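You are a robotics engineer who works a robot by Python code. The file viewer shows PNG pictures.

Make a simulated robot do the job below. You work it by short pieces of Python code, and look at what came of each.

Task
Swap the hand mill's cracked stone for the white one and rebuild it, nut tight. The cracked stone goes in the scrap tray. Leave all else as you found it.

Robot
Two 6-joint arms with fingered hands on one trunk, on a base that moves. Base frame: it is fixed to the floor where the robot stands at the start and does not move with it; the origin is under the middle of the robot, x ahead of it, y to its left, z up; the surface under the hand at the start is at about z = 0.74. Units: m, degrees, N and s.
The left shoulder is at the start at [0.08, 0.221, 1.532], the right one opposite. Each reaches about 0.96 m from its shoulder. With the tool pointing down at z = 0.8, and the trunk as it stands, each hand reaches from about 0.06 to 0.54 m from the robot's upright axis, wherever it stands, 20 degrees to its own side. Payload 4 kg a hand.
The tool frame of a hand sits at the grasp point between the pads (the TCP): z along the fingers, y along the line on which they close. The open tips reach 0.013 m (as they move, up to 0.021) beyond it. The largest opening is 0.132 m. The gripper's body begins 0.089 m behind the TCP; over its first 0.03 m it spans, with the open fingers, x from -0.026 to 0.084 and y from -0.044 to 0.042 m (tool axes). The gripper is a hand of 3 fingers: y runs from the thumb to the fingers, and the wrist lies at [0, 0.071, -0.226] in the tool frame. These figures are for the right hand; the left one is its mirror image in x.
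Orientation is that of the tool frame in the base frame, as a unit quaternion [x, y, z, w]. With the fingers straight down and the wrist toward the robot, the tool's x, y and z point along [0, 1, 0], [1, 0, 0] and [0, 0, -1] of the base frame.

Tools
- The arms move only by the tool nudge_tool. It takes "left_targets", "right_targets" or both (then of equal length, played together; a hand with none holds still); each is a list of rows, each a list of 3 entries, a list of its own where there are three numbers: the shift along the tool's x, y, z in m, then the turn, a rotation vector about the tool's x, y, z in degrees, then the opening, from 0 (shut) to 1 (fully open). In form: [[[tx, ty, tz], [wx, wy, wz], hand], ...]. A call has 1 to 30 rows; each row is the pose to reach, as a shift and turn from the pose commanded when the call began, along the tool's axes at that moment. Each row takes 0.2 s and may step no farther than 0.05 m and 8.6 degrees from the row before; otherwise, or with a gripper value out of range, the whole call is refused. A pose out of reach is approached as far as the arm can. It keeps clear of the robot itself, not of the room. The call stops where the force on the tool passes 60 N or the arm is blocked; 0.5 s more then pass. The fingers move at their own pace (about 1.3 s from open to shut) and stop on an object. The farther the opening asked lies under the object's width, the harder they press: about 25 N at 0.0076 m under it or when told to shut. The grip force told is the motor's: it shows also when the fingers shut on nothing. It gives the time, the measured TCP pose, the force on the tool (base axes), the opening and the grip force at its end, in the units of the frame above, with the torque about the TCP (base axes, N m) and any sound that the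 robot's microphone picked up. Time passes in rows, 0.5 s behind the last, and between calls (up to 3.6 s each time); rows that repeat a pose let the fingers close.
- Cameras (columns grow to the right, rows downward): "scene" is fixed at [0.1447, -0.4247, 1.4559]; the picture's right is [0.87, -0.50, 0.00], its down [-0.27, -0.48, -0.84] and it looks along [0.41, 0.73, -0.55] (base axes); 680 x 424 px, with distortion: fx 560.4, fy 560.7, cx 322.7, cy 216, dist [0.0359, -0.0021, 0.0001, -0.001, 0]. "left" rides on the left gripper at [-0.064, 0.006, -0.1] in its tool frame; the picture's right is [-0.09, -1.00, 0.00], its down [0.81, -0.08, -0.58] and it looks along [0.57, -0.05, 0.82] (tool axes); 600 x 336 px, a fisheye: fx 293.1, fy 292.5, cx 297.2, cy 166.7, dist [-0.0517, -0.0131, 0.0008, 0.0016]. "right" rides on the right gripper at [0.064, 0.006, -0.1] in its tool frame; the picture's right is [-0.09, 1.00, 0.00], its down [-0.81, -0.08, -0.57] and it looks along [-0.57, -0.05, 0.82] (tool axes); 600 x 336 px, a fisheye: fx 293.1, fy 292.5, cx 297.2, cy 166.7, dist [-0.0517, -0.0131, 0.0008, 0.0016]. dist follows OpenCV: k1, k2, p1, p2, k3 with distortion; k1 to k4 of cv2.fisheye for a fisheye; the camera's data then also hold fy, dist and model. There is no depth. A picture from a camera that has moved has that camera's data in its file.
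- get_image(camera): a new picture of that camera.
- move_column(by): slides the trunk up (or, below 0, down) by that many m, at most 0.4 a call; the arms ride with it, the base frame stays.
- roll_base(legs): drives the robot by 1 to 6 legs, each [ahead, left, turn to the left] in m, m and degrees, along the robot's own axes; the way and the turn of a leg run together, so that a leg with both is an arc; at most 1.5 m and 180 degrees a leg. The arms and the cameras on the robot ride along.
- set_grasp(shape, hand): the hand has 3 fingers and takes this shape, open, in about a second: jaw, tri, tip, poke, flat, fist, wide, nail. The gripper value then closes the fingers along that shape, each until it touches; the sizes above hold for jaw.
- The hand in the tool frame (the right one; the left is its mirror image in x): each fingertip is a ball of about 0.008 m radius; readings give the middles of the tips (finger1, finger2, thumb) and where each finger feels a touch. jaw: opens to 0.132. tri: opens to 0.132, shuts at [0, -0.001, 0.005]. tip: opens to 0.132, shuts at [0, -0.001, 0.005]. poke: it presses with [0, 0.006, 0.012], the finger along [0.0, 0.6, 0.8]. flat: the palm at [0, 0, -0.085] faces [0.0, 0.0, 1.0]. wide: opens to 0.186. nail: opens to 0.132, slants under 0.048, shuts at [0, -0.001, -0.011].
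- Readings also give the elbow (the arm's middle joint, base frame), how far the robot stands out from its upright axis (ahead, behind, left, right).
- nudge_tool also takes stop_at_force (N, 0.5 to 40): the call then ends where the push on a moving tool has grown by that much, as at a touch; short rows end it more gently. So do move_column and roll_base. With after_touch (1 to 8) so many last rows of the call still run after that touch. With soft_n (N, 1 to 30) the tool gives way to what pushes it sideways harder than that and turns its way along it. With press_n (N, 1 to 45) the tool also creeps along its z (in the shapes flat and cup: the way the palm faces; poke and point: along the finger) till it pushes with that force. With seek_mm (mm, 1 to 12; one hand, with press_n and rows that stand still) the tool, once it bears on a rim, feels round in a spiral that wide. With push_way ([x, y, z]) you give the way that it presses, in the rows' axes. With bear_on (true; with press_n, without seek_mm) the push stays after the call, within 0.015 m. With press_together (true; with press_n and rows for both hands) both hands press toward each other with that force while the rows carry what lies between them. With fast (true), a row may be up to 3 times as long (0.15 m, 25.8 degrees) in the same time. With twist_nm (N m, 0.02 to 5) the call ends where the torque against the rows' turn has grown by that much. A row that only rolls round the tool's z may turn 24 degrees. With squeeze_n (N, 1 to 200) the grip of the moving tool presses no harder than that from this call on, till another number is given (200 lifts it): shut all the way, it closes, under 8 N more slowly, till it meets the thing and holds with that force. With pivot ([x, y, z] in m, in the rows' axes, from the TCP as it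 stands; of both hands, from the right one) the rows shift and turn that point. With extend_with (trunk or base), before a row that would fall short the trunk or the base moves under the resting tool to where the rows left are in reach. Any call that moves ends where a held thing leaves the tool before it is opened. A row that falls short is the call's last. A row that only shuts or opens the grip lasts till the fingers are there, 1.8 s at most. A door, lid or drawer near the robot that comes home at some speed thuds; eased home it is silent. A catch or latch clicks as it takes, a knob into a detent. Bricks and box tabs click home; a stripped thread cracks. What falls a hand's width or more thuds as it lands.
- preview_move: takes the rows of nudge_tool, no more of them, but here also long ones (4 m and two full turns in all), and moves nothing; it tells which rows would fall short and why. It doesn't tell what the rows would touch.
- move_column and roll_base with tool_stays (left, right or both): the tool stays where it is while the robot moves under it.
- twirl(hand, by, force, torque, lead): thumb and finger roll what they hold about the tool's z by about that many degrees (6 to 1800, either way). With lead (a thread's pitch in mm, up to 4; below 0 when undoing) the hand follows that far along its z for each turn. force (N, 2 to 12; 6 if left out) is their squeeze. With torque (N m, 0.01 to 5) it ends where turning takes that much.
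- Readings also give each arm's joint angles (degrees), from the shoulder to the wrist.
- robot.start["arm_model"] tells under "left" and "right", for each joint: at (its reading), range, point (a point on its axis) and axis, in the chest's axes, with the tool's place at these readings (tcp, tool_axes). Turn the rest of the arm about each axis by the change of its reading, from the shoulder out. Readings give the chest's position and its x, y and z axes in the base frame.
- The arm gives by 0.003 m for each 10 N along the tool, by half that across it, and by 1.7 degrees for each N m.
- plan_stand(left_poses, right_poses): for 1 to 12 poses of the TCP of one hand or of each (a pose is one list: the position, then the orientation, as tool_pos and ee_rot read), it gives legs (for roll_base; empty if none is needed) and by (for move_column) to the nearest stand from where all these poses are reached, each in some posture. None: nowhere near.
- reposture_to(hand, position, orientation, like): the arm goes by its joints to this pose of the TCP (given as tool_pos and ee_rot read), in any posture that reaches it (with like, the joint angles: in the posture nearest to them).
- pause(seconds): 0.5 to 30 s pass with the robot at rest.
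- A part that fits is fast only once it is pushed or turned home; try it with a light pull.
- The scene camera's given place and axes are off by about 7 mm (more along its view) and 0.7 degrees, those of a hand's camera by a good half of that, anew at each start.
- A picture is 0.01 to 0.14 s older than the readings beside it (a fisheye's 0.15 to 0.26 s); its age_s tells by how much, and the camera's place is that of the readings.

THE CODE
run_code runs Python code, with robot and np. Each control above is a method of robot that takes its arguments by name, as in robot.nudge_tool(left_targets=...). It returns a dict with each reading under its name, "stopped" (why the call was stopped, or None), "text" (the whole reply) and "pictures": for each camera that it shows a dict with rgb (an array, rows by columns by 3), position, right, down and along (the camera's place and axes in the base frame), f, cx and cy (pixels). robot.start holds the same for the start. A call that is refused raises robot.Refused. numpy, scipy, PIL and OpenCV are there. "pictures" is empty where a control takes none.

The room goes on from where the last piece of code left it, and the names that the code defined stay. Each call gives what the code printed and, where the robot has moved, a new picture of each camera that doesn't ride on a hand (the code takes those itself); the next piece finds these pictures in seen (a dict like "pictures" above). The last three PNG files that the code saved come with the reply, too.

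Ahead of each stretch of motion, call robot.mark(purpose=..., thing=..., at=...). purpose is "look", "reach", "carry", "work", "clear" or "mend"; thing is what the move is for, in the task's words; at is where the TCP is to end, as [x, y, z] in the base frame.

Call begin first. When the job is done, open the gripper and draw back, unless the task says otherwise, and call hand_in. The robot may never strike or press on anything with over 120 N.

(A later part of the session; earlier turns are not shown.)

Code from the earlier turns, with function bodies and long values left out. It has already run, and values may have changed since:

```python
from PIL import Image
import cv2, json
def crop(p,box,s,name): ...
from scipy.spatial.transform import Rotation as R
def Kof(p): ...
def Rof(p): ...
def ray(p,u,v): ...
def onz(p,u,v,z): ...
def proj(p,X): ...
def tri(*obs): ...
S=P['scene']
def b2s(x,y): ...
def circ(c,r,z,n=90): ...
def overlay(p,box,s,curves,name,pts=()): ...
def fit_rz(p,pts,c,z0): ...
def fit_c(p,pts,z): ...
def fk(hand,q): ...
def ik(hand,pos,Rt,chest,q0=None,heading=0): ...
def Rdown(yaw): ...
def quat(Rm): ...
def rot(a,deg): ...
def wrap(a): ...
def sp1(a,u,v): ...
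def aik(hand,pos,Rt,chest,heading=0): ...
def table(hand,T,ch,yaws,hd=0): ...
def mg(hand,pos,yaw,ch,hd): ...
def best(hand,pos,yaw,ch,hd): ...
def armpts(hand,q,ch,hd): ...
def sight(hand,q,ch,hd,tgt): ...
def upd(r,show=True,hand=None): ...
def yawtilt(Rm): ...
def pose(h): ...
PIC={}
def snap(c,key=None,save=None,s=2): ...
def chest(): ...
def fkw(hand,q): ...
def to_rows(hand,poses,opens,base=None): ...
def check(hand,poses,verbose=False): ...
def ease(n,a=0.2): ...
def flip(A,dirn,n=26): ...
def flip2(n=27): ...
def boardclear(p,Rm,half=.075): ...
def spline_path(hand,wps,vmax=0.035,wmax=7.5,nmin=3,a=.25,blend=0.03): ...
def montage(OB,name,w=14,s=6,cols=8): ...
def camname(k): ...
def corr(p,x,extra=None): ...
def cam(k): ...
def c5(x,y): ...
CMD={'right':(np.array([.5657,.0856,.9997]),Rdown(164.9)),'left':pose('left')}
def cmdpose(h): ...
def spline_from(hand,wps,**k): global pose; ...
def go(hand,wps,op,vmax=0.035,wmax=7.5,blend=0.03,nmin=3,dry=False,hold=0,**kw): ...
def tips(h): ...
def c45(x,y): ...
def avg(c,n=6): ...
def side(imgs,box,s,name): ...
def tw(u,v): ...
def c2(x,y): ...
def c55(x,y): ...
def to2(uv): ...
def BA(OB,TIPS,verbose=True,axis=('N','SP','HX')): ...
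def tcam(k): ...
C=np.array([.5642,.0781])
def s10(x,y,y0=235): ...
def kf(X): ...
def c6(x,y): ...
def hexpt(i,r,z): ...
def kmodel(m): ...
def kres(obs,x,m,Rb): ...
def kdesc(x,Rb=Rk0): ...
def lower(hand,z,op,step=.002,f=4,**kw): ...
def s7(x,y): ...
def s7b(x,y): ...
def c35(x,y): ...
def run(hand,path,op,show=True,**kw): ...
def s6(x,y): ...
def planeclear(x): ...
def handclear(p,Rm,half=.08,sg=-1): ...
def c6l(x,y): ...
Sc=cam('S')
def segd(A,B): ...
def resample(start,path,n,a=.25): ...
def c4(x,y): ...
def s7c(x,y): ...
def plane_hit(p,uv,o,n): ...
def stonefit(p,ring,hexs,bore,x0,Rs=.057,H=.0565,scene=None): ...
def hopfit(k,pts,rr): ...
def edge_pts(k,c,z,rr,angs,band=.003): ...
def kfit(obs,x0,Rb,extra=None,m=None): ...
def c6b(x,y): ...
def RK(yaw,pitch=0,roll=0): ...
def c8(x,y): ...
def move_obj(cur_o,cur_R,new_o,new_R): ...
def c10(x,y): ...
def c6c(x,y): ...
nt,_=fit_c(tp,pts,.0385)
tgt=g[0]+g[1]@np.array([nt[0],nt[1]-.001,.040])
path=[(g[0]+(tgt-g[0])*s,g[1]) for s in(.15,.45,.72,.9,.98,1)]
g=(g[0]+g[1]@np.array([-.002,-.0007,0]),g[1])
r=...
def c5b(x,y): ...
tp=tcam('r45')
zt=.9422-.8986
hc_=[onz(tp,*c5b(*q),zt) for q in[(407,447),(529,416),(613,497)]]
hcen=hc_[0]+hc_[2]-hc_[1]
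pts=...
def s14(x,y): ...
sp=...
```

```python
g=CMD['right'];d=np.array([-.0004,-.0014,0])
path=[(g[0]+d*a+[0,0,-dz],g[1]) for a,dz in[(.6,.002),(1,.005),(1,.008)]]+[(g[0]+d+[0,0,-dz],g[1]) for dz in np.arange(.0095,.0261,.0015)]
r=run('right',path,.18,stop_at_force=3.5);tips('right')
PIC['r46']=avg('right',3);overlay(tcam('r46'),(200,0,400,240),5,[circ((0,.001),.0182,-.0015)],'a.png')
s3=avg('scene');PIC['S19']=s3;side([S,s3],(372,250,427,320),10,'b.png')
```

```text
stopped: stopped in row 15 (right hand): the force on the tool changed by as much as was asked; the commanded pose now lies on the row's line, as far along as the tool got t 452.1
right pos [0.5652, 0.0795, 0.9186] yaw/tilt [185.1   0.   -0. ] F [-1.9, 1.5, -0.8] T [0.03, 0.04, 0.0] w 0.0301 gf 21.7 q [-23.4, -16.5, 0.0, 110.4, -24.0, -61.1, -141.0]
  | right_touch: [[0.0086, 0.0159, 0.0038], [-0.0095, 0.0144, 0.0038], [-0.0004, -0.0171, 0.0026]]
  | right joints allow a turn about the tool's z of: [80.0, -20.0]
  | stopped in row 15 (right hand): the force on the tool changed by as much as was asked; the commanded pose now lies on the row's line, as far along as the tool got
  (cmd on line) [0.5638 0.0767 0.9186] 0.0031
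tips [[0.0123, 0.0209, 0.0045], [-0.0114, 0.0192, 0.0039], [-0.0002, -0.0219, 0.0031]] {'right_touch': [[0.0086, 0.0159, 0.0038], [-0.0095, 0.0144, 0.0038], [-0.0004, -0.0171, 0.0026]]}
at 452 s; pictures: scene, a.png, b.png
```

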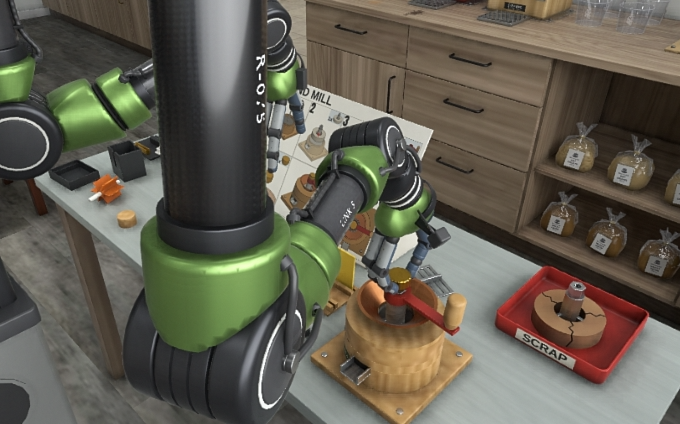

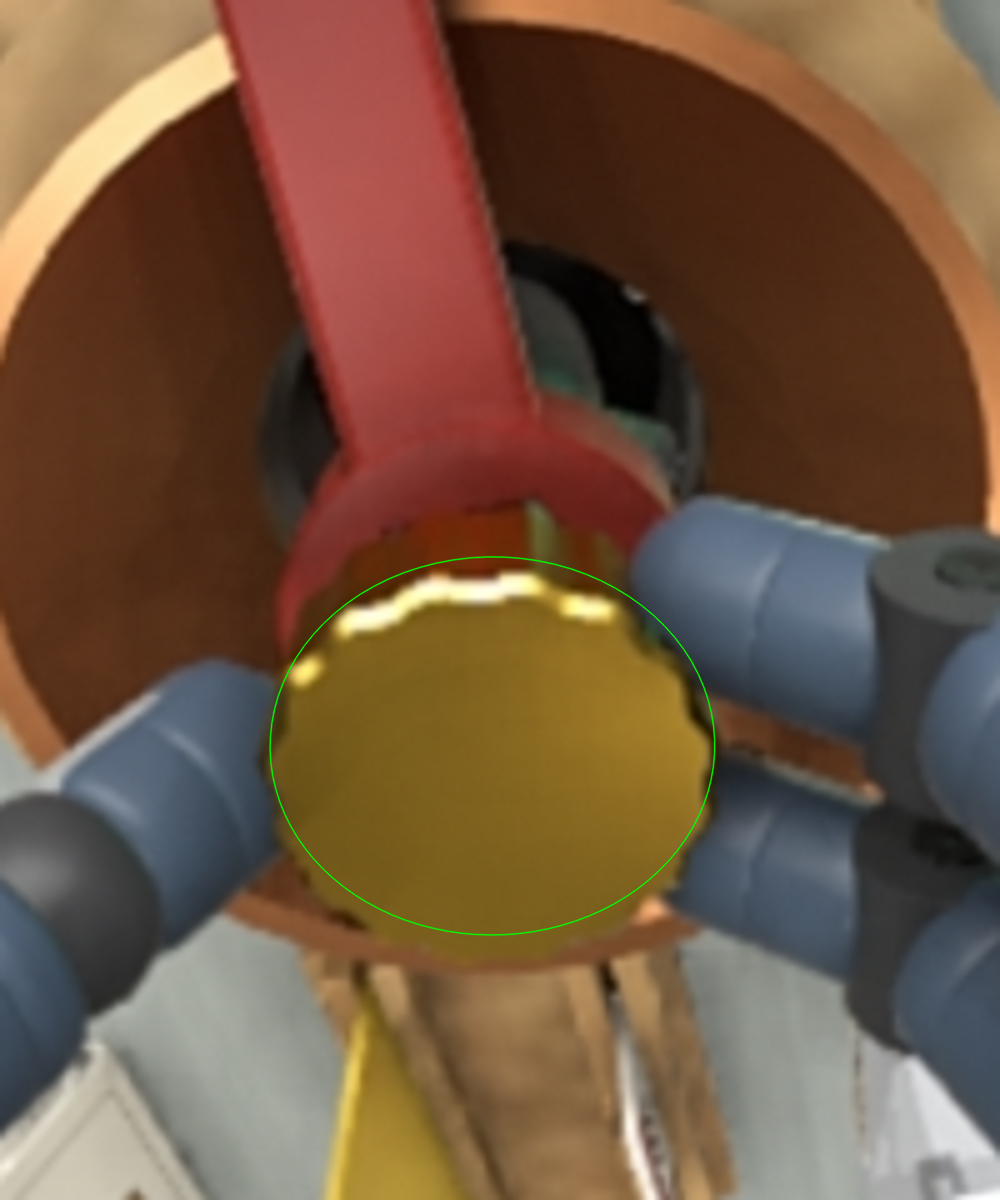

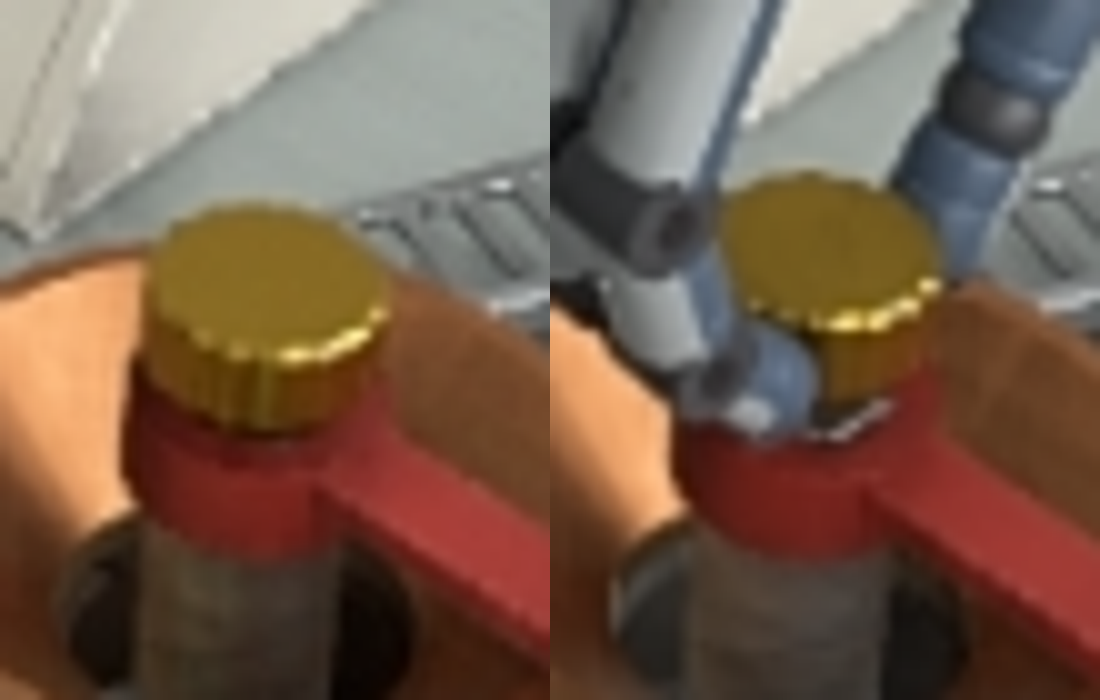

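```python
robot.mark(purpose='work',thing='nut',at=[.5645,.0785,.913])
rows=[[[0,0,0],[0,0,a],.18] for a in(3,9,18,28,38,48,57,64,68,70)]
r=upd(robot.nudge_tool(right_targets=rows,press_n=4,twist_nm=.3),hand='right');tips('right');CMD['right']=pose('right')
PIC['r47']=avg('right',2);overlay(tcam('r47'),(200,0,400,240),4,[circ((0,.001),.0182,-.0015)],'a.png')
s3=avg('scene');side([PIC['S19'],s3],(372,250,427,320),10,'b.png')
```

```text
stopped: None t 454.6
right pos [0.5655, 0.0776, 0.9195] yaw/tilt [115.1  -0.1   0.3] F [-0.4, 0.7, 2.5] T [0.05, 0.01, 0.06] w 0.0301 gf 20.4 q [-28.0, -5.0, 0.0, 100.0, -39.2, -105.2, -79.0]
  | right_touch: [[0.009, 0.0161, 0.0037], [-0.0092, 0.0147, 0.004], [-0.0004, -0.0168, 0.0036]]
  | right joints allow a turn about the tool's z of: [10.0, -90.0]
tips [[0.0123, 0.0209, 0.0045], [-0.0114, 0.0192, 0.0039], [-0.0002, -0.0219, 0.0031]] {'right_touch': [[0.009, 0.0161, 0.0037], [-0.0092, 0.0147, 0.004], [-0.0004, -0.0168, 0.0036]]}
at 455 s; pictures: scene, a.png, b.png
```

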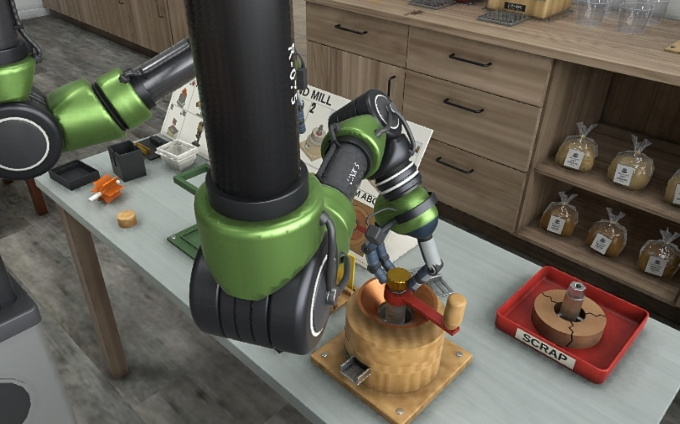

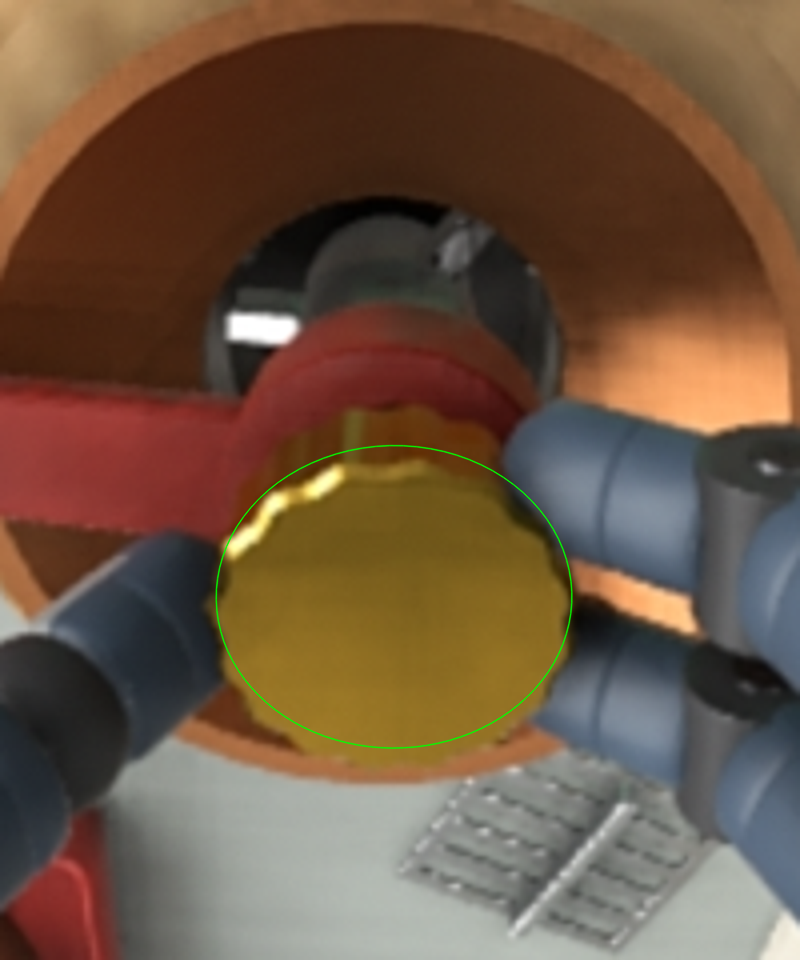

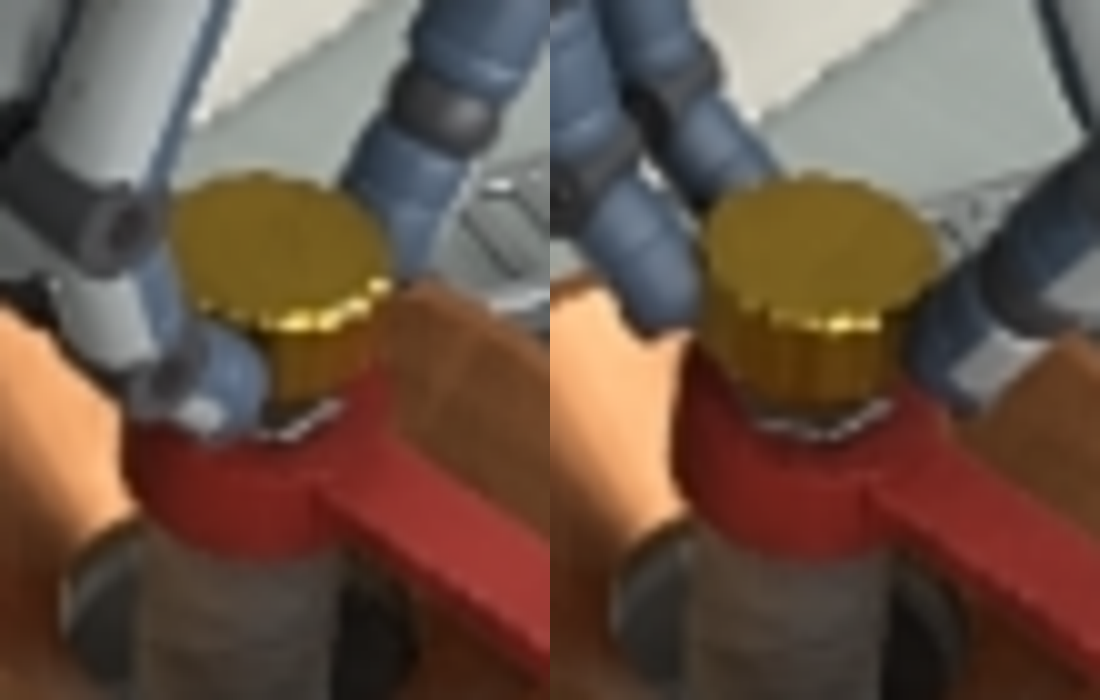

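```python
TURN=[70.]
def stroke(z,grip=.18,tw_=.3,press=3,amp=80,back_to=195):
    tp,tR=pose('right');yw=yawtilt(tR)[0];bk=wrap(back_to-yw)
    d=tR.T@np.array([*(.5*(np.array([.5650,.0783])-tp[:2])),z-tp[2]])
    fix=R.from_matrix(tR.T@Rdown(yw)).as_rotvec()*.7;Rf=R.from_rotvec(fix)
    rv=lambda a:np.degrees((Rf*R.from_rotvec([0,0,np.radians(a)])).as_rotvec()).tolist()
    rows=[[[0,0,0],[0,0,0],.33],[d.tolist(),rv(0),.33]]+[[d.tolist(),rv(-bk*s),.33] for s in(.12,.37,.63,.88,1)]+[[d.tolist(),rv(-bk),grip]]
    r=upd(robot.nudge_tool(right_targets=rows),False);assert r['stopped'] is None,r['stopped']
    y0=yawtilt(pose('right')[1])[0];f0=r['right_contact_force'];gf=r['right_finger_force']
    n=7 if amp>40 else 5
    rows=[[[0,0,0],[0,0,float(amp*s)],grip] for s in ease(n,.3)]
    r=upd(robot.nudge_tool(right_targets=rows,twist_nm=tw_,**({'press_n':press} if press else {})),False)
    tp,tR=pose('right');y1=yawtilt(tR)[0];TURN.append(y0-y1);CMD['right']=(tp,tR)
    extra=[l for l in r['text'].split('\n') if 'sound' in l or 'heard' in l]
    print(f't {r["t"]} turned {y0-y1:.0f} sum {sum(TURN):.0f} pos',tp,'tilt',np.round(yawtilt(tR)[1:],1),'F0',f0,'F',r['right_contact_force'],'T',r['right_torque'],'gf',gf,r['right_finger_force'],r['stopped'],extra)
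    return r
def nutrise(s):
    "height of the nut over its first seat, from its far edge in the scene picture"
    def edge(im):
        b=im[262:276,396:402,2].astype(float).mean(1);lo=b[-2:].mean();hi=b[:2].mean();return ((b-lo)/(hi-lo)).clip(0,1).sum()
    return (edge(S['rgb'])-edge(s['rgb']))/.52
for i in range(4):
    r=stroke(.9195)
    if r['stopped']: break
s3=avg('scene');print('rise mm',nutrise(s3),'before',nutrise(PIC['S19']));side([PIC['S19'],s3],(372,250,427,320),10,'b.png');tips('right')
```

```text
t 460.7 turned 80 sum 150 pos [0.5626 0.0753 0.9165] tilt [ 0.1 -0.6] F0 [2.2, 0.1, -0.1] F [-4.4, -1.9, 3.3] T [0.04, 0.02, 0.03] gf 17.0 16.5 None []
t 467.1 turned 80 sum 229 pos [0.5653 0.077  0.9182] tilt [-0.2  0.1] F0 [0.4, -0.2, -0.3] F [-4.9, -5.9, 3.0] T [-0.01, 0.02, 0.07] gf 14.8 19.2 None []
t 474.0 turned 79 sum 309 pos [0.5657 0.0771 0.9179] tilt [0. 0.] F0 [-2.0, -1.1, 0.5] F [-5.7, -5.7, 3.2] T [-0.04, 0.06, 0.02] gf 22.8 19.7 None []
t 480.7 turned 80 sum 389 pos [0.5669 0.0784 0.9162] tilt [0.2 0. ] F0 [-2.8, 1.9, 0.2] F [-0.4, -6.5, 2.6] T [-0.07, 0.01, 0.04] gf 22.5 19.5 None []
rise mm 4.229870006650951 before 5.8537081887957445
tips [[0.0118, 0.0227, 0.0045], [-0.0117, 0.019, 0.0047], [0.0, -0.0221, 0.0037]] {'right_touch': [[0.0106, 0.0179, 0.0053], [-0.0078, 0.015, 0.004], [0.0021, -0.0161, 0.0034]]}
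at 481 s; pictures: scene, b.png
```

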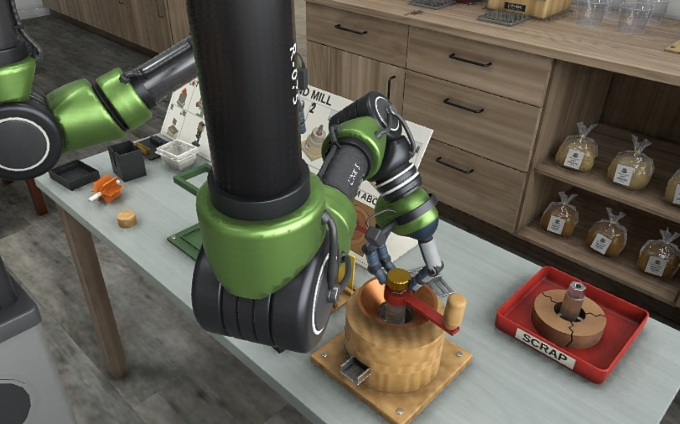

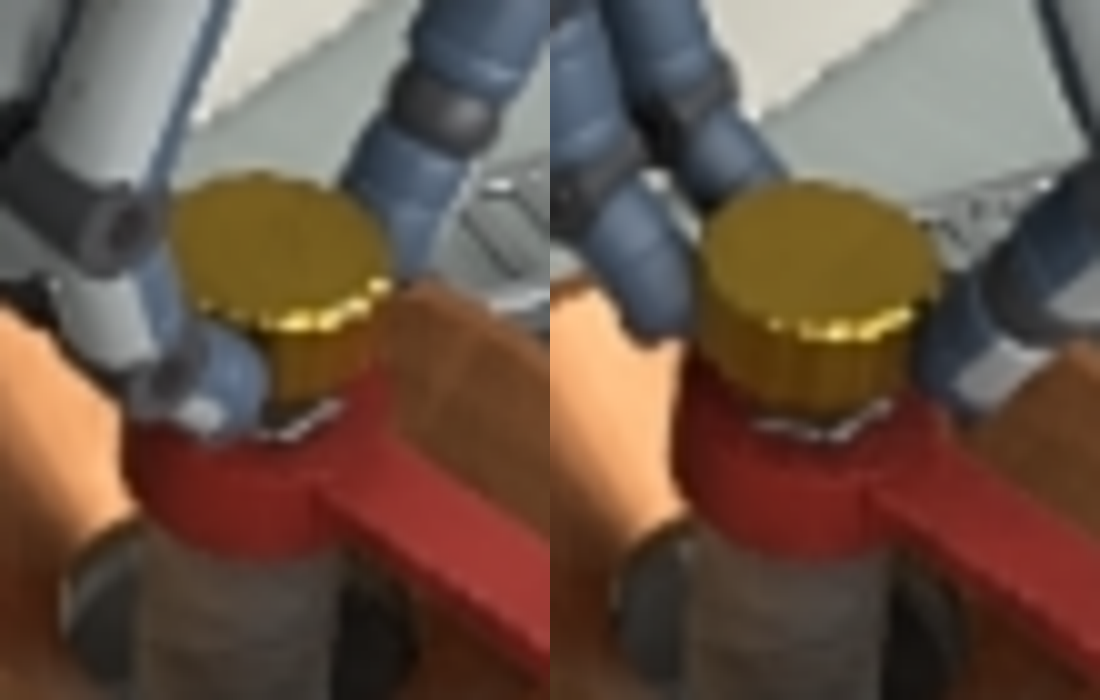

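```python
PIV={'ok':True}
def stroke(z,grip=.18,tw_=.3,amp=80,back_to=195,n=7):
    tp,tR=pose('right');yw=yawtilt(tR)[0];bk=wrap(back_to-yw)
    ax=tp[:2]+tR[:2,1]*.0013
    d=tR.T@np.array([*(.5*(np.array([.5640,.0780])-ax)),z-tp[2]])
    fix=R.from_matrix(tR.T@Rdown(yw)).as_rotvec()*.7;Rf=R.from_rotvec(fix)
    rv=lambda a:np.degrees((Rf*R.from_rotvec([0,0,np.radians(a)])).as_rotvec()).tolist()
    rows=[[[0,0,0],[0,0,0],.33],[d.tolist(),rv(0),.33]]+[[d.tolist(),rv(-bk*s),.33] for s in(.12,.37,.63,.88,1)]+[[d.tolist(),rv(-bk),grip]]
    def call(rows,**kw):
        if PIV['ok']:
            try: return robot.nudge_tool(right_targets=rows,pivot=[0,.0013,0],**kw)
            except robot.Refused as e: print('refused',e);PIV['ok']=False
        return robot.nudge_tool(right_targets=rows,**kw)
    r=upd(call(rows),False);assert r['stopped'] is None,r['stopped']
    y0=yawtilt(pose('right')[1])[0];f0=r['right_contact_force'];gf=r['right_finger_force']
    rows=[[[0,0,0],[0,0,float(amp*s)],grip] for s in ease(n,.3)]
    r=upd(call(rows,twist_nm=tw_),False)
    tp,tR=pose('right');y1=yawtilt(tR)[0];TURN.append(y0-y1);CMD['right']=(tp,tR)
    known=('t:','left_','right_','trunk travel','robot x','stands out','chest ','right joints')
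    extra=[l for l in r['text'].split('\n') if not l.startswith(known)]
    print(f't {r["t"]} turned {y0-y1:.0f} sum {sum(TURN):.0f} pos',tp,'tilt',np.round(yawtilt(tR)[1:],1),'F0',f0,'F',r['right_contact_force'],'T',r['right_torque'],'gf',gf,r['right_finger_force'],extra)
    return r
for i in range(6):
    r=stroke(.9185-.0002*i)
    if r['stopped'] or np.linalg.norm(r['right_contact_force'])>14: break
s3=avg('scene');print('rise mm',nutrise(s3));side([S,s3],(372,250,427,320),10,'b.png');tips('right')
```

```text
t 487.7 turned 80 sum 469 pos [0.567  0.078  0.9174] tilt [ 0.3 -0.2] F0 [-1.3, 0.4, 0.7] F [0.9, -3.1, 0.5] T [0.0, 0.03, 0.02] gf 13.8 16.9 []
t 493.6 turned 80 sum 549 pos [0.5653 0.0785 0.9192] tilt [ 0.  -0.1] F0 [0.0, -0.2, 0.0] F [4.7, -3.0, 0.1] T [0.06, -0.02, 0.05] gf 13.6 19.9 []
t 501.2 turned 80 sum 628 pos [0.5673 0.076  0.917 ] tilt [-0.1  0.2] F0 [1.3, 1.8, 0.0] F [4.8, -4.8, -0.2] T [-0.03, -0.05, 0.05] gf 20.5 20.0 []
t 508.4 turned 80 sum 708 pos [0.5654 0.08   0.9186] tilt [ 0.  -0.1] F0 [3.2, 0.1, -0.1] F [10.1, -0.9, 0.7] T [0.06, 0.0, 0.03] gf 17.9 15.5 []
t 515.4 turned 80 sum 787 pos [0.5639 0.0776 0.918 ] tilt [-0.   0.2] F0 [3.5, 0.8, 0.2] F [5.1, 1.7, 0.3] T [0.05, 0.0, 0.03] gf 22.5 21.4 []
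t 522.3 turned 80 sum 868 pos [0.5639 0.0776 0.9152] tilt [-0.4 -0.1] F0 [4.4, 1.5, -0.5] F [3.9, 2.6, -0.7] T [0.07, 0.03, 0.01] gf 25.4 25.4 []
rise mm 2.113601508241944
tips [[0.0121, 0.0196, 0.0037], [-0.0119, 0.0193, 0.0035], [-0.0005, -0.0239, 0.0034]] {'right_touch': [[0.0103, 0.0149, 0.0039], [-0.0083, 0.0166, 0.0042], [-0.0013, -0.0172, 0.0017]]}
at 522 s; pictures: scene, b.png
```

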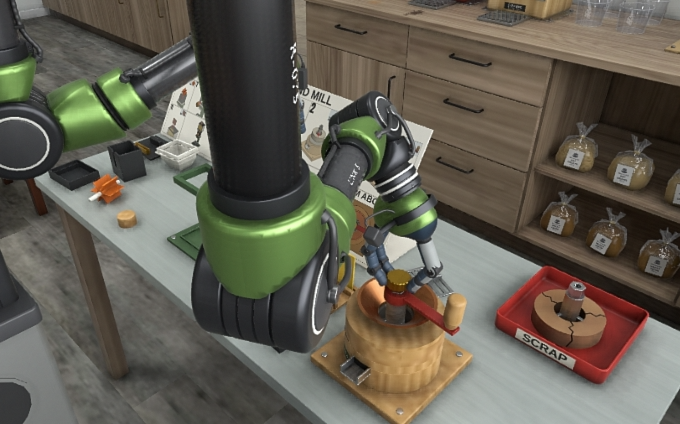

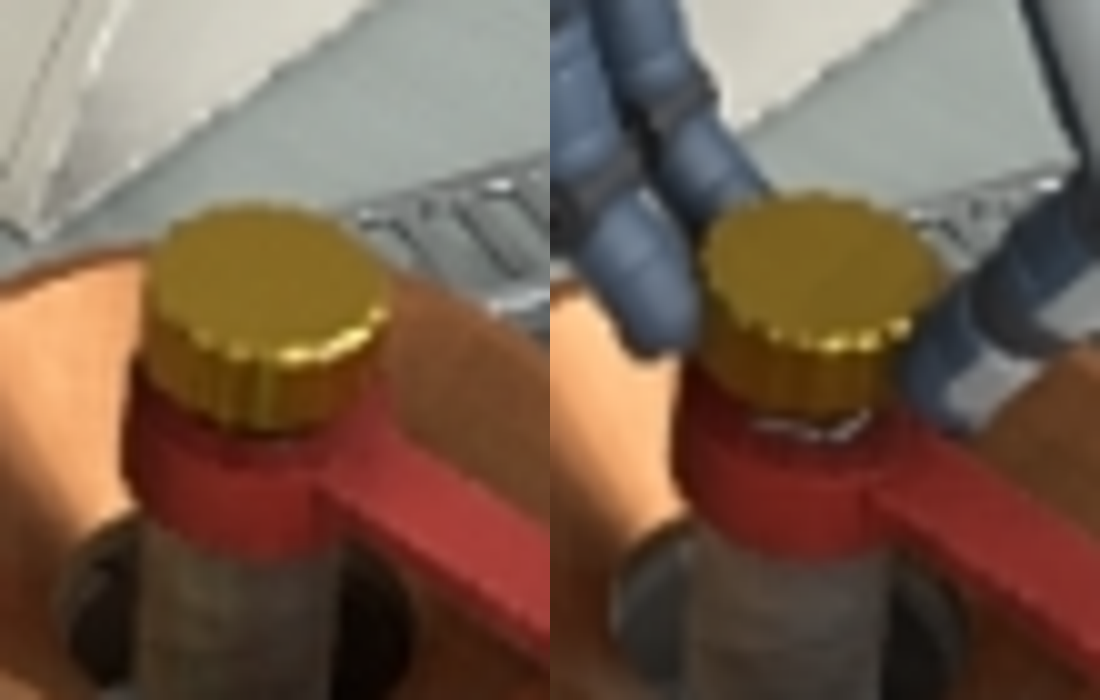

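```python
import inspect
def stroke(z,grip=.18,tw_=.3,amp=80,back_to=195,n=7,ctr=(.5651,.0782)):
    tp,tR=pose('right');yw=yawtilt(tR)[0];bk=wrap(back_to-yw)
    ax=tp[:2]+tR[:2,1]*.001
    d=tR.T@np.array([*(.4*(np.array(ctr)-ax)),.6*(z-tp[2])])
    fix=R.from_matrix(tR.T@Rdown(yw)).as_rotvec()*.5;Rf=R.from_rotvec(fix)
    rv=lambda a:np.degrees((Rf*R.from_rotvec([0,0,np.radians(a)])).as_rotvec()).tolist()
    rows=[[[0,0,0],[0,0,0],.33],[d.tolist(),rv(0),.33]]+[[d.tolist(),rv(-bk*s),.33] for s in(.12,.37,.63,.88,1)]+[[d.tolist(),rv(-bk),grip]]
    call=lambda rows,**kw:robot.nudge_tool(right_targets=rows,pivot=[0,.001,0],**kw)
    r=upd(call(rows),False);assert r['stopped'] is None,r['stopped']
    y0=yawtilt(pose('right')[1])[0];f0=r['right_contact_force'];gf=r['right_finger_force']
    rows=[[[0,0,0],[0,0,float(amp*s)],grip] for s in ease(n,.3)]
    r=upd(call(rows,twist_nm=tw_),False)
    tp,tR=pose('right');y1=yawtilt(tR)[0];TURN.append(y0-y1);CMD['right']=(tp,tR)
    known=('t:','left_','right_','trunk travel','robot x','stands out','chest ','right joints')
    extra=[l for l in r['text'].split('\n') if not l.startswith(known)]
    print(f't {r["t"]} turned {y0-y1:.0f} sum {sum(TURN):.0f} pos',tp,'tilt',np.round(yawtilt(tR)[1:],1),'F0',f0,'F',r['right_contact_force'],'T',r['right_torque'],'gf',gf,r['right_finger_force'],extra)
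    return r
for i in range(8):
    r=stroke(.9172-.00015*i,n=7 if i<4 else 13,tw_=.25)
    if r['stopped'] or np.linalg.norm(r['right_contact_force'])>14 or abs(r['right_torque'][2])>.18: break
s3=avg('scene');PIC['S20']=s3;print('rise mm',nutrise(s3));side([S,s3],(372,250,427,320),10,'b.png');tips('right')
PIC['r48']=avg('right',2);crop(PIC['r48'],(200,0,400,240),4,'a.png')
```

```text
t 529.0 turned 80 sum 948 pos [0.5639 0.0778 0.9169] tilt [0.2 0.1] F0 [3.1, 0.2, 0.1] F [1.5, 0.9, 0.4] T [0.09, 0.04, 0.04] gf 21.9 20.7 []
t 535.2 turned 80 sum 1028 pos [0.5639 0.0773 0.9187] tilt [-0.2 -0. ] F0 [3.1, 0.1, -0.8] F [0.9, -1.6, 0.8] T [0.0, 0.02, 0.02] gf 18.7 14.1 []
t 541.4 turned 80 sum 1108 pos [0.5643 0.075  0.9172] tilt [0.1 0.1] F0 [0.4, 0.0, -0.1] F [-1.6, -3.7, -0.6] T [0.09, 0.04, 0.07] gf 12.3 16.3 []
t 547.4 turned 80 sum 1188 pos [0.5659 0.078  0.9175] tilt [0.1 0.2] F0 [0.5, -0.9, 0.1] F [-1.7, -3.2, 0.8] T [0.04, 0.04, 0.0] gf 20.2 18.9 []
t 554.7 turned 80 sum 1268 pos [0.5638 0.0755 0.917 ] tilt [-0.3 -0.1] F0 [1.5, -2.2, -0.6] F [-4.9, -0.3, -0.1] T [0.04, 0.0, 0.04] gf 24.2 22.9 []
t 562.5 turned 80 sum 1348 pos [0.5658 0.0772 0.9152] tilt [ 0.5 -0. ] F0 [1.7, 0.2, 0.9] F [0.1, -2.4, 0.3] T [0.09, 0.03, 0.06] gf 23.9 22.9 []
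t 570.1 turned 80 sum 1428 pos [0.5658 0.0776 0.9156] tilt [-0.1 -0.2] F0 [0.8, 0.2, -0.3] F [0.3, -2.0, -0.6] T [0.12, 0.02, 0.05] gf 14.7 22.4 []
t 575.6 turned 27 sum 1455 pos [0.5665 0.0795 0.9163] tilt [-0.3 -0.1] F0 [0.4, 1.5, -0.3] F [2.4, 0.1, 0.8] T [0.04, -0.04, 0.04] gf 12.9 15.8 ['stopped in row 6 (right hand): the torque grew by the amount asked; the commanded pose is now the measured one']
rise mm -0.022051418804271458
tips [[0.0127, 0.0219, 0.005], [-0.0121, 0.0208, 0.0054], [0.0007, -0.0215, 0.0045]] {'right_touch': [[0.0093, 0.0172, 0.0039], [-0.0082, 0.0172, 0.0059], [-0.0012, -0.0159, 0.0041]]}
at 576 s; pictures: scene, b.png, a.png
```

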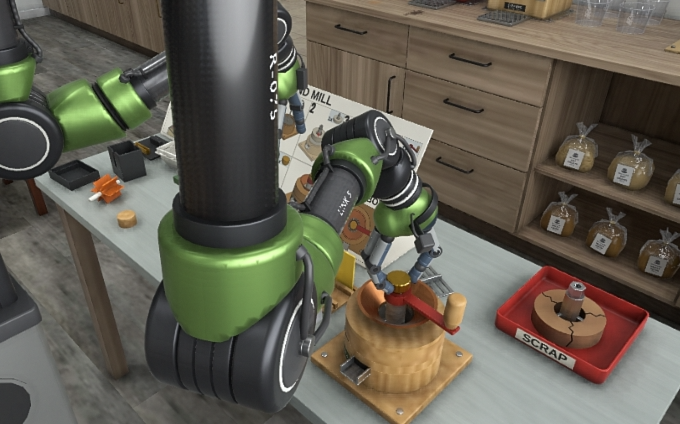

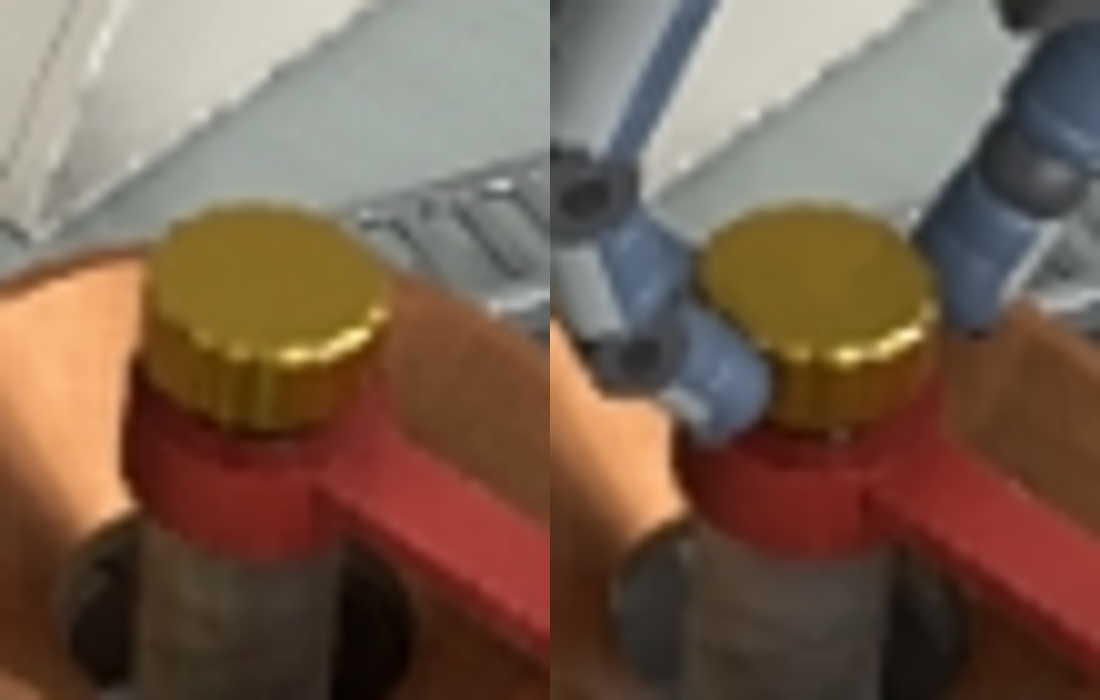

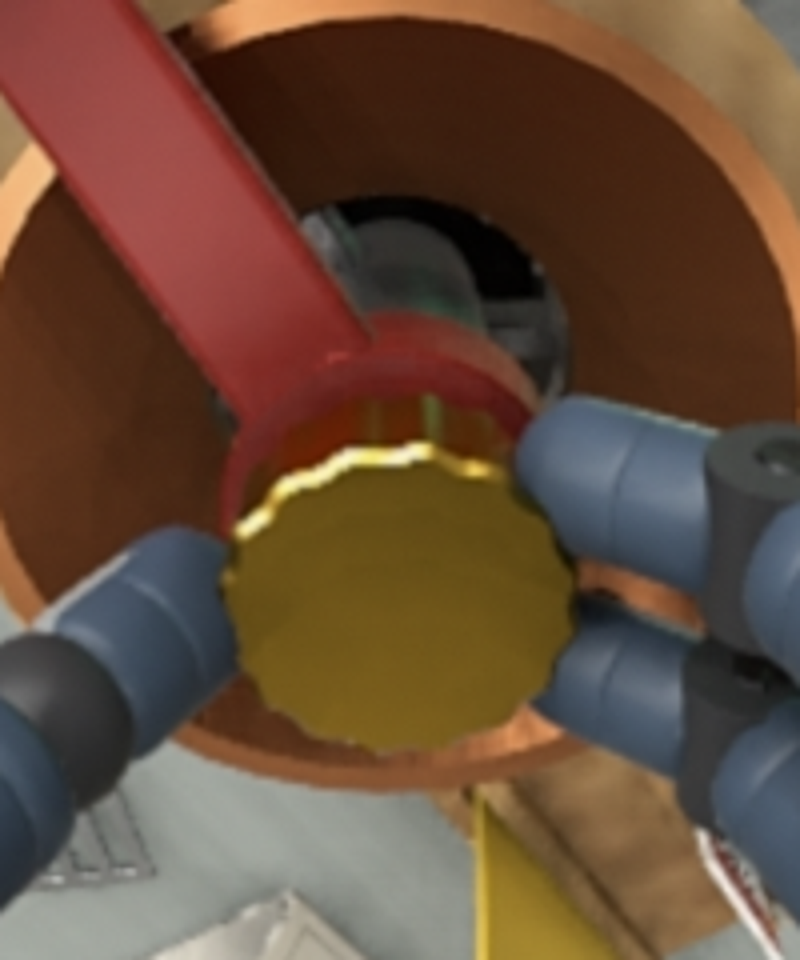

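```python
def flutes(k,z=.919):
    p=cam(k);im=p['rgb'].astype(np.float32);yel=(im[...,0]+im[...,1])/2-im[...,2]-1.2*np.abs(im[...,0]*.8-im[...,1]);c=C.copy()
    cd=np.degrees(np.arctan2(*(c-p['position'][:2])[::-1]));A=np.radians(cd+np.arange(-62,63,1.))
    rs=np.linspace(.0145,.0225,81);out=[]
    for a in A:
        uv=proj(p,np.c_[c[0]+rs*np.cos(a),c[1]+rs*np.sin(a),np.full(81,z)]).astype(np.float32)
        v=cv2.remap(im,uv[:,0:1],uv[:,1:2],cv2.INTER_CUBIC)[:,0];d=np.linalg.norm(v-v[:6].mean(0),axis=1);w=np.clip(d/ max(d[-15:].mean(),1),0,1);out.append(rs[0]+(1-w).sum()*1e-4)
    out=np.array(out);res=[]
    for n in(14,16,18,20):
        M=np.c_[np.ones_like(A),np.cos(A),np.sin(A),np.cos(2*A),np.sin(2*A),np.cos(n*A),np.sin(n*A)];s=np.linalg.lstsq(M,out,rcond=None)[0]
        res.append((n,round(np.hypot(*s[-2:])*1000,2),round(np.degrees(np.arctan2(s[-1],s[-2]))/n%(360/n),1)))
    return res
for k in('r4','r5','r48'): print(k,flutes(k),yawtilt(PIC[k]['tool'][1]))
def topview(k,z=.919,s=14000):
    p=cam(k);g=(np.arange(640)-320)/s;X,Y=np.meshgrid(g,-g);uv=proj(p,np.c_[C[0]+X.ravel(),C[1]+Y.ravel(),np.full(X.size,z)]).astype(np.float32)
    return cv2.remap(p['rgb'],uv[:,0].reshape(640,640),uv[:,1].reshape(640,640),cv2.INTER_CUBIC)
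Image.fromarray(np.hstack([topview('r5'),topview('r48')])).save('a.png')
```

```text
r4 [(14, np.float64(0.03), np.float64(13.4)), (16, np.float64(0.3), np.float64(10.6)), (18, np.float64(0.38), np.float64(18.0)), (20, np.float64(0.08), np.float64(10.3))] [164.8856   0.091    0.0697]
r5 [(14, np.float64(0.13), np.float64(12.4)), (16, np.float64(0.31), np.float64(18.5)), (18, np.float64(0.12), np.float64(2.7)), (20, np.float64(0.18), np.float64(2.8))] [164.8856   0.091    0.0697]
r48 [(14, np.float64(0.05), np.float64(9.6)), (16, np.float64(0.31), np.float64(20.6)), (18, np.float64(0.24), np.float64(4.9)), (20, np.float64(0.14), np.float64(8.2))] [167.6594  -0.2504  -0.0544]
at 576 s; pictures: a.png
```

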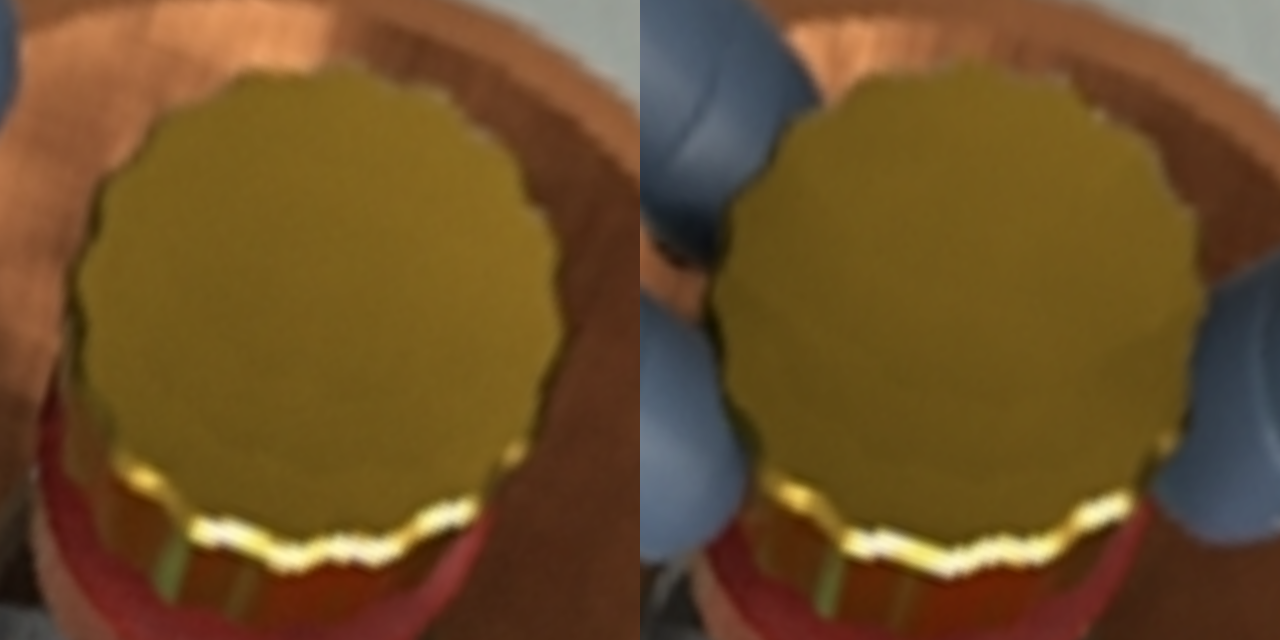

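```python
robot.mark(purpose='work',thing='nut',at=[.5655,.0785,.916])
y0=yawtilt(pose('right')[1])[0]
rows=[[[0,0,0],[0,0,0],.15]]+[[[0,0,0],[0,0,1.5*i],.15] for i in range(1,15)]
r=upd(robot.nudge_tool(right_targets=rows,twist_nm=.5),hand='right');tips('right');CMD['right']=pose('right')
print('turned',y0-yawtilt(pose('right')[1])[0])
PIC['r49']=avg('right',3);print(flutes('r49'));Image.fromarray(np.hstack([topview('r5'),topview('r49')])).save('a.png')
s3=avg('scene');print('rise mm',nutrise(s3));side([S,s3],(372,250,477,340),6,'b.png')
```

```text
stopped: None t 580.9
right pos [0.5657, 0.0764, 0.9151] yaw/tilt [147.5  -0.4  -0.1] F [-2.7, -2.9, 0.2] T [-0.01, -0.01, 0.52] w 0.0286 gf 25.6 q [-28.0, -10.7, 0.0, 104.8, -38.5, -84.2, -104.0]
  | right_touch: [[0.0091, 0.0162, 0.0036], [-0.01, 0.0175, 0.0051], [0.0001, -0.0163, 0.003]]
  | right joints allow a turn about the tool's z of: [50.0, -60.0]
tips [[0.012, 0.0197, 0.0031], [-0.012, 0.0219, 0.0061], [0.0001, -0.0212, 0.0034]] {'right_touch': [[0.0091, 0.0162, 0.0036], [-0.01, 0.0175, 0.0051], [0.0001, -0.0163, 0.003]]}
turned 20.1187937415568
[(14, np.float64(0.07), np.float64(22.4)), (16, np.float64(0.28), np.float64(8.8)), (18, np.float64(0.17), np.float64(14.1)), (20, np.float64(0.11), np.float64(9.7))]
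rise mm -0.00627731107681115
at 581 s; pictures: scene, a.png, b.png
```

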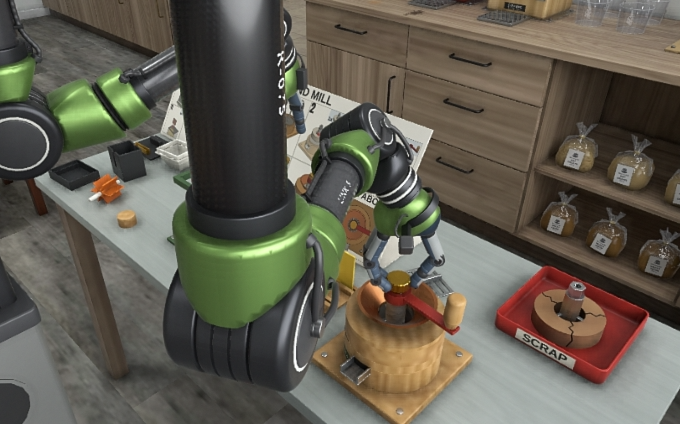

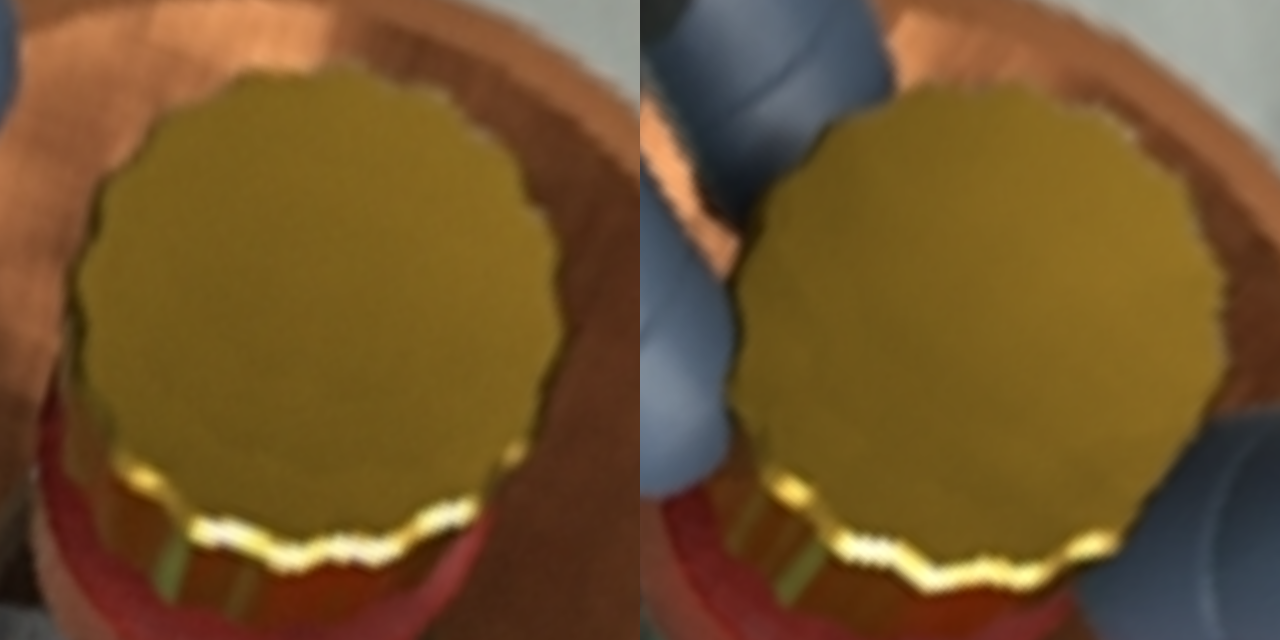

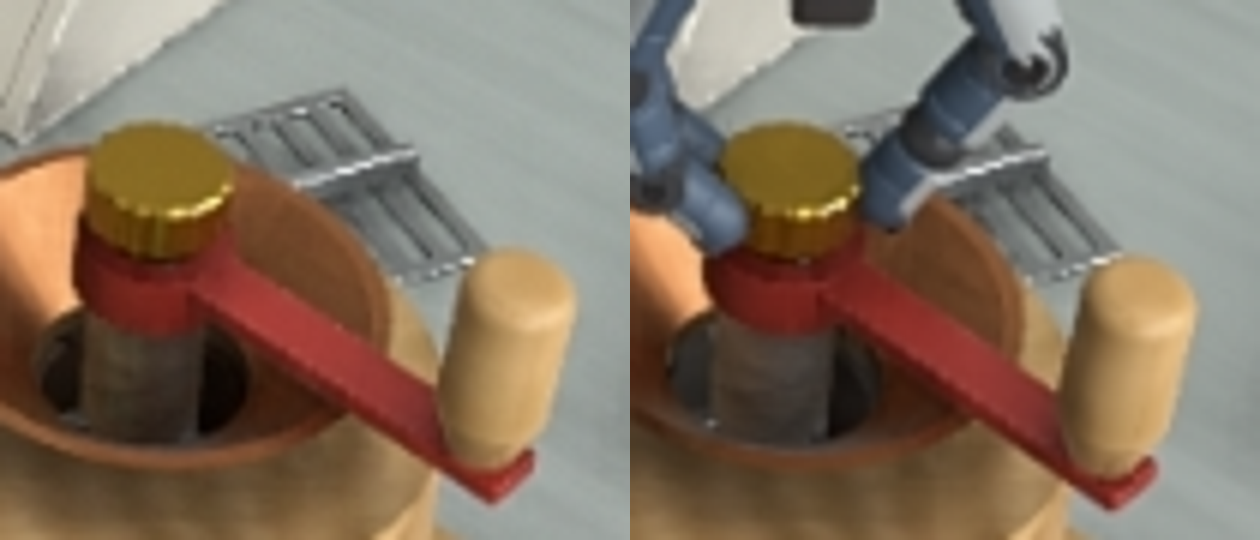

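```python
g=CMD['right']
robot.mark(purpose='clear',thing='nut',at=[.60,.06,1.07])
r=run('right',[g,g],[.33,.44])
r=go('right',[((g[0][0],g[0][1],1.0),Rdown(152)),((.60,.06,1.07),Rdown(165))],(.44,1.0),vmax=.028,blend=.03,hold=2)
s3=avg('scene');PIC['SE']=s3;side([S,s3],(300,240,680,424),1.9,'a.png')
PIC['r50']=avg('right',2);PIC['l14']=avg('left',2)
Image.fromarray(np.vstack([PIC['r50']['rgb'],PIC['l14']['rgb']])).resize((1200,1344),Image.LANCZOS).save('b.png')
a=PIC['S10']['rgb'].astype(float);b=S['rgb'].astype(float)
side([S,PIC['S10'],s3],(20,100,400,360),1.3,'c.png');print('rise mm',nutrise(s3))
```

```text
stopped: None t 583.1
right pos [0.5654, 0.0774, 0.9154] yaw/tilt [147.6  -0.5  -0. ] F [-0.4, -0.7, 0.2] T [0.01, 0.0, 0.03] w 0.0582 gf 0.1 q [-27.9, -10.6, 0.0, 104.8, -38.4, -84.3, -104.0]
  | right joints allow a turn about the tool's z of: [50.0, -60.0]
n 8 min margin 20.5 max step 0.0249 4.1 max dq 7.1
stopped: None t 585.2
right pos [0.5987, 0.0621, 1.0717] yaw/tilt [164.    0.3   0.1] F [-0.2, 0.7, 0.3] T [-0.03, -0.01, 0.01] w 0.1315 gf 0.1 q [-20.6, -6.7, 0.0, 127.7, -30.4, -92.8, -137.4]
  | right joints allow a turn about the tool's z of: [40.0, -30.0]
rise mm -0.005658291745902488
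at 585 s; pictures: scene, a.png, b.png, c.png
```

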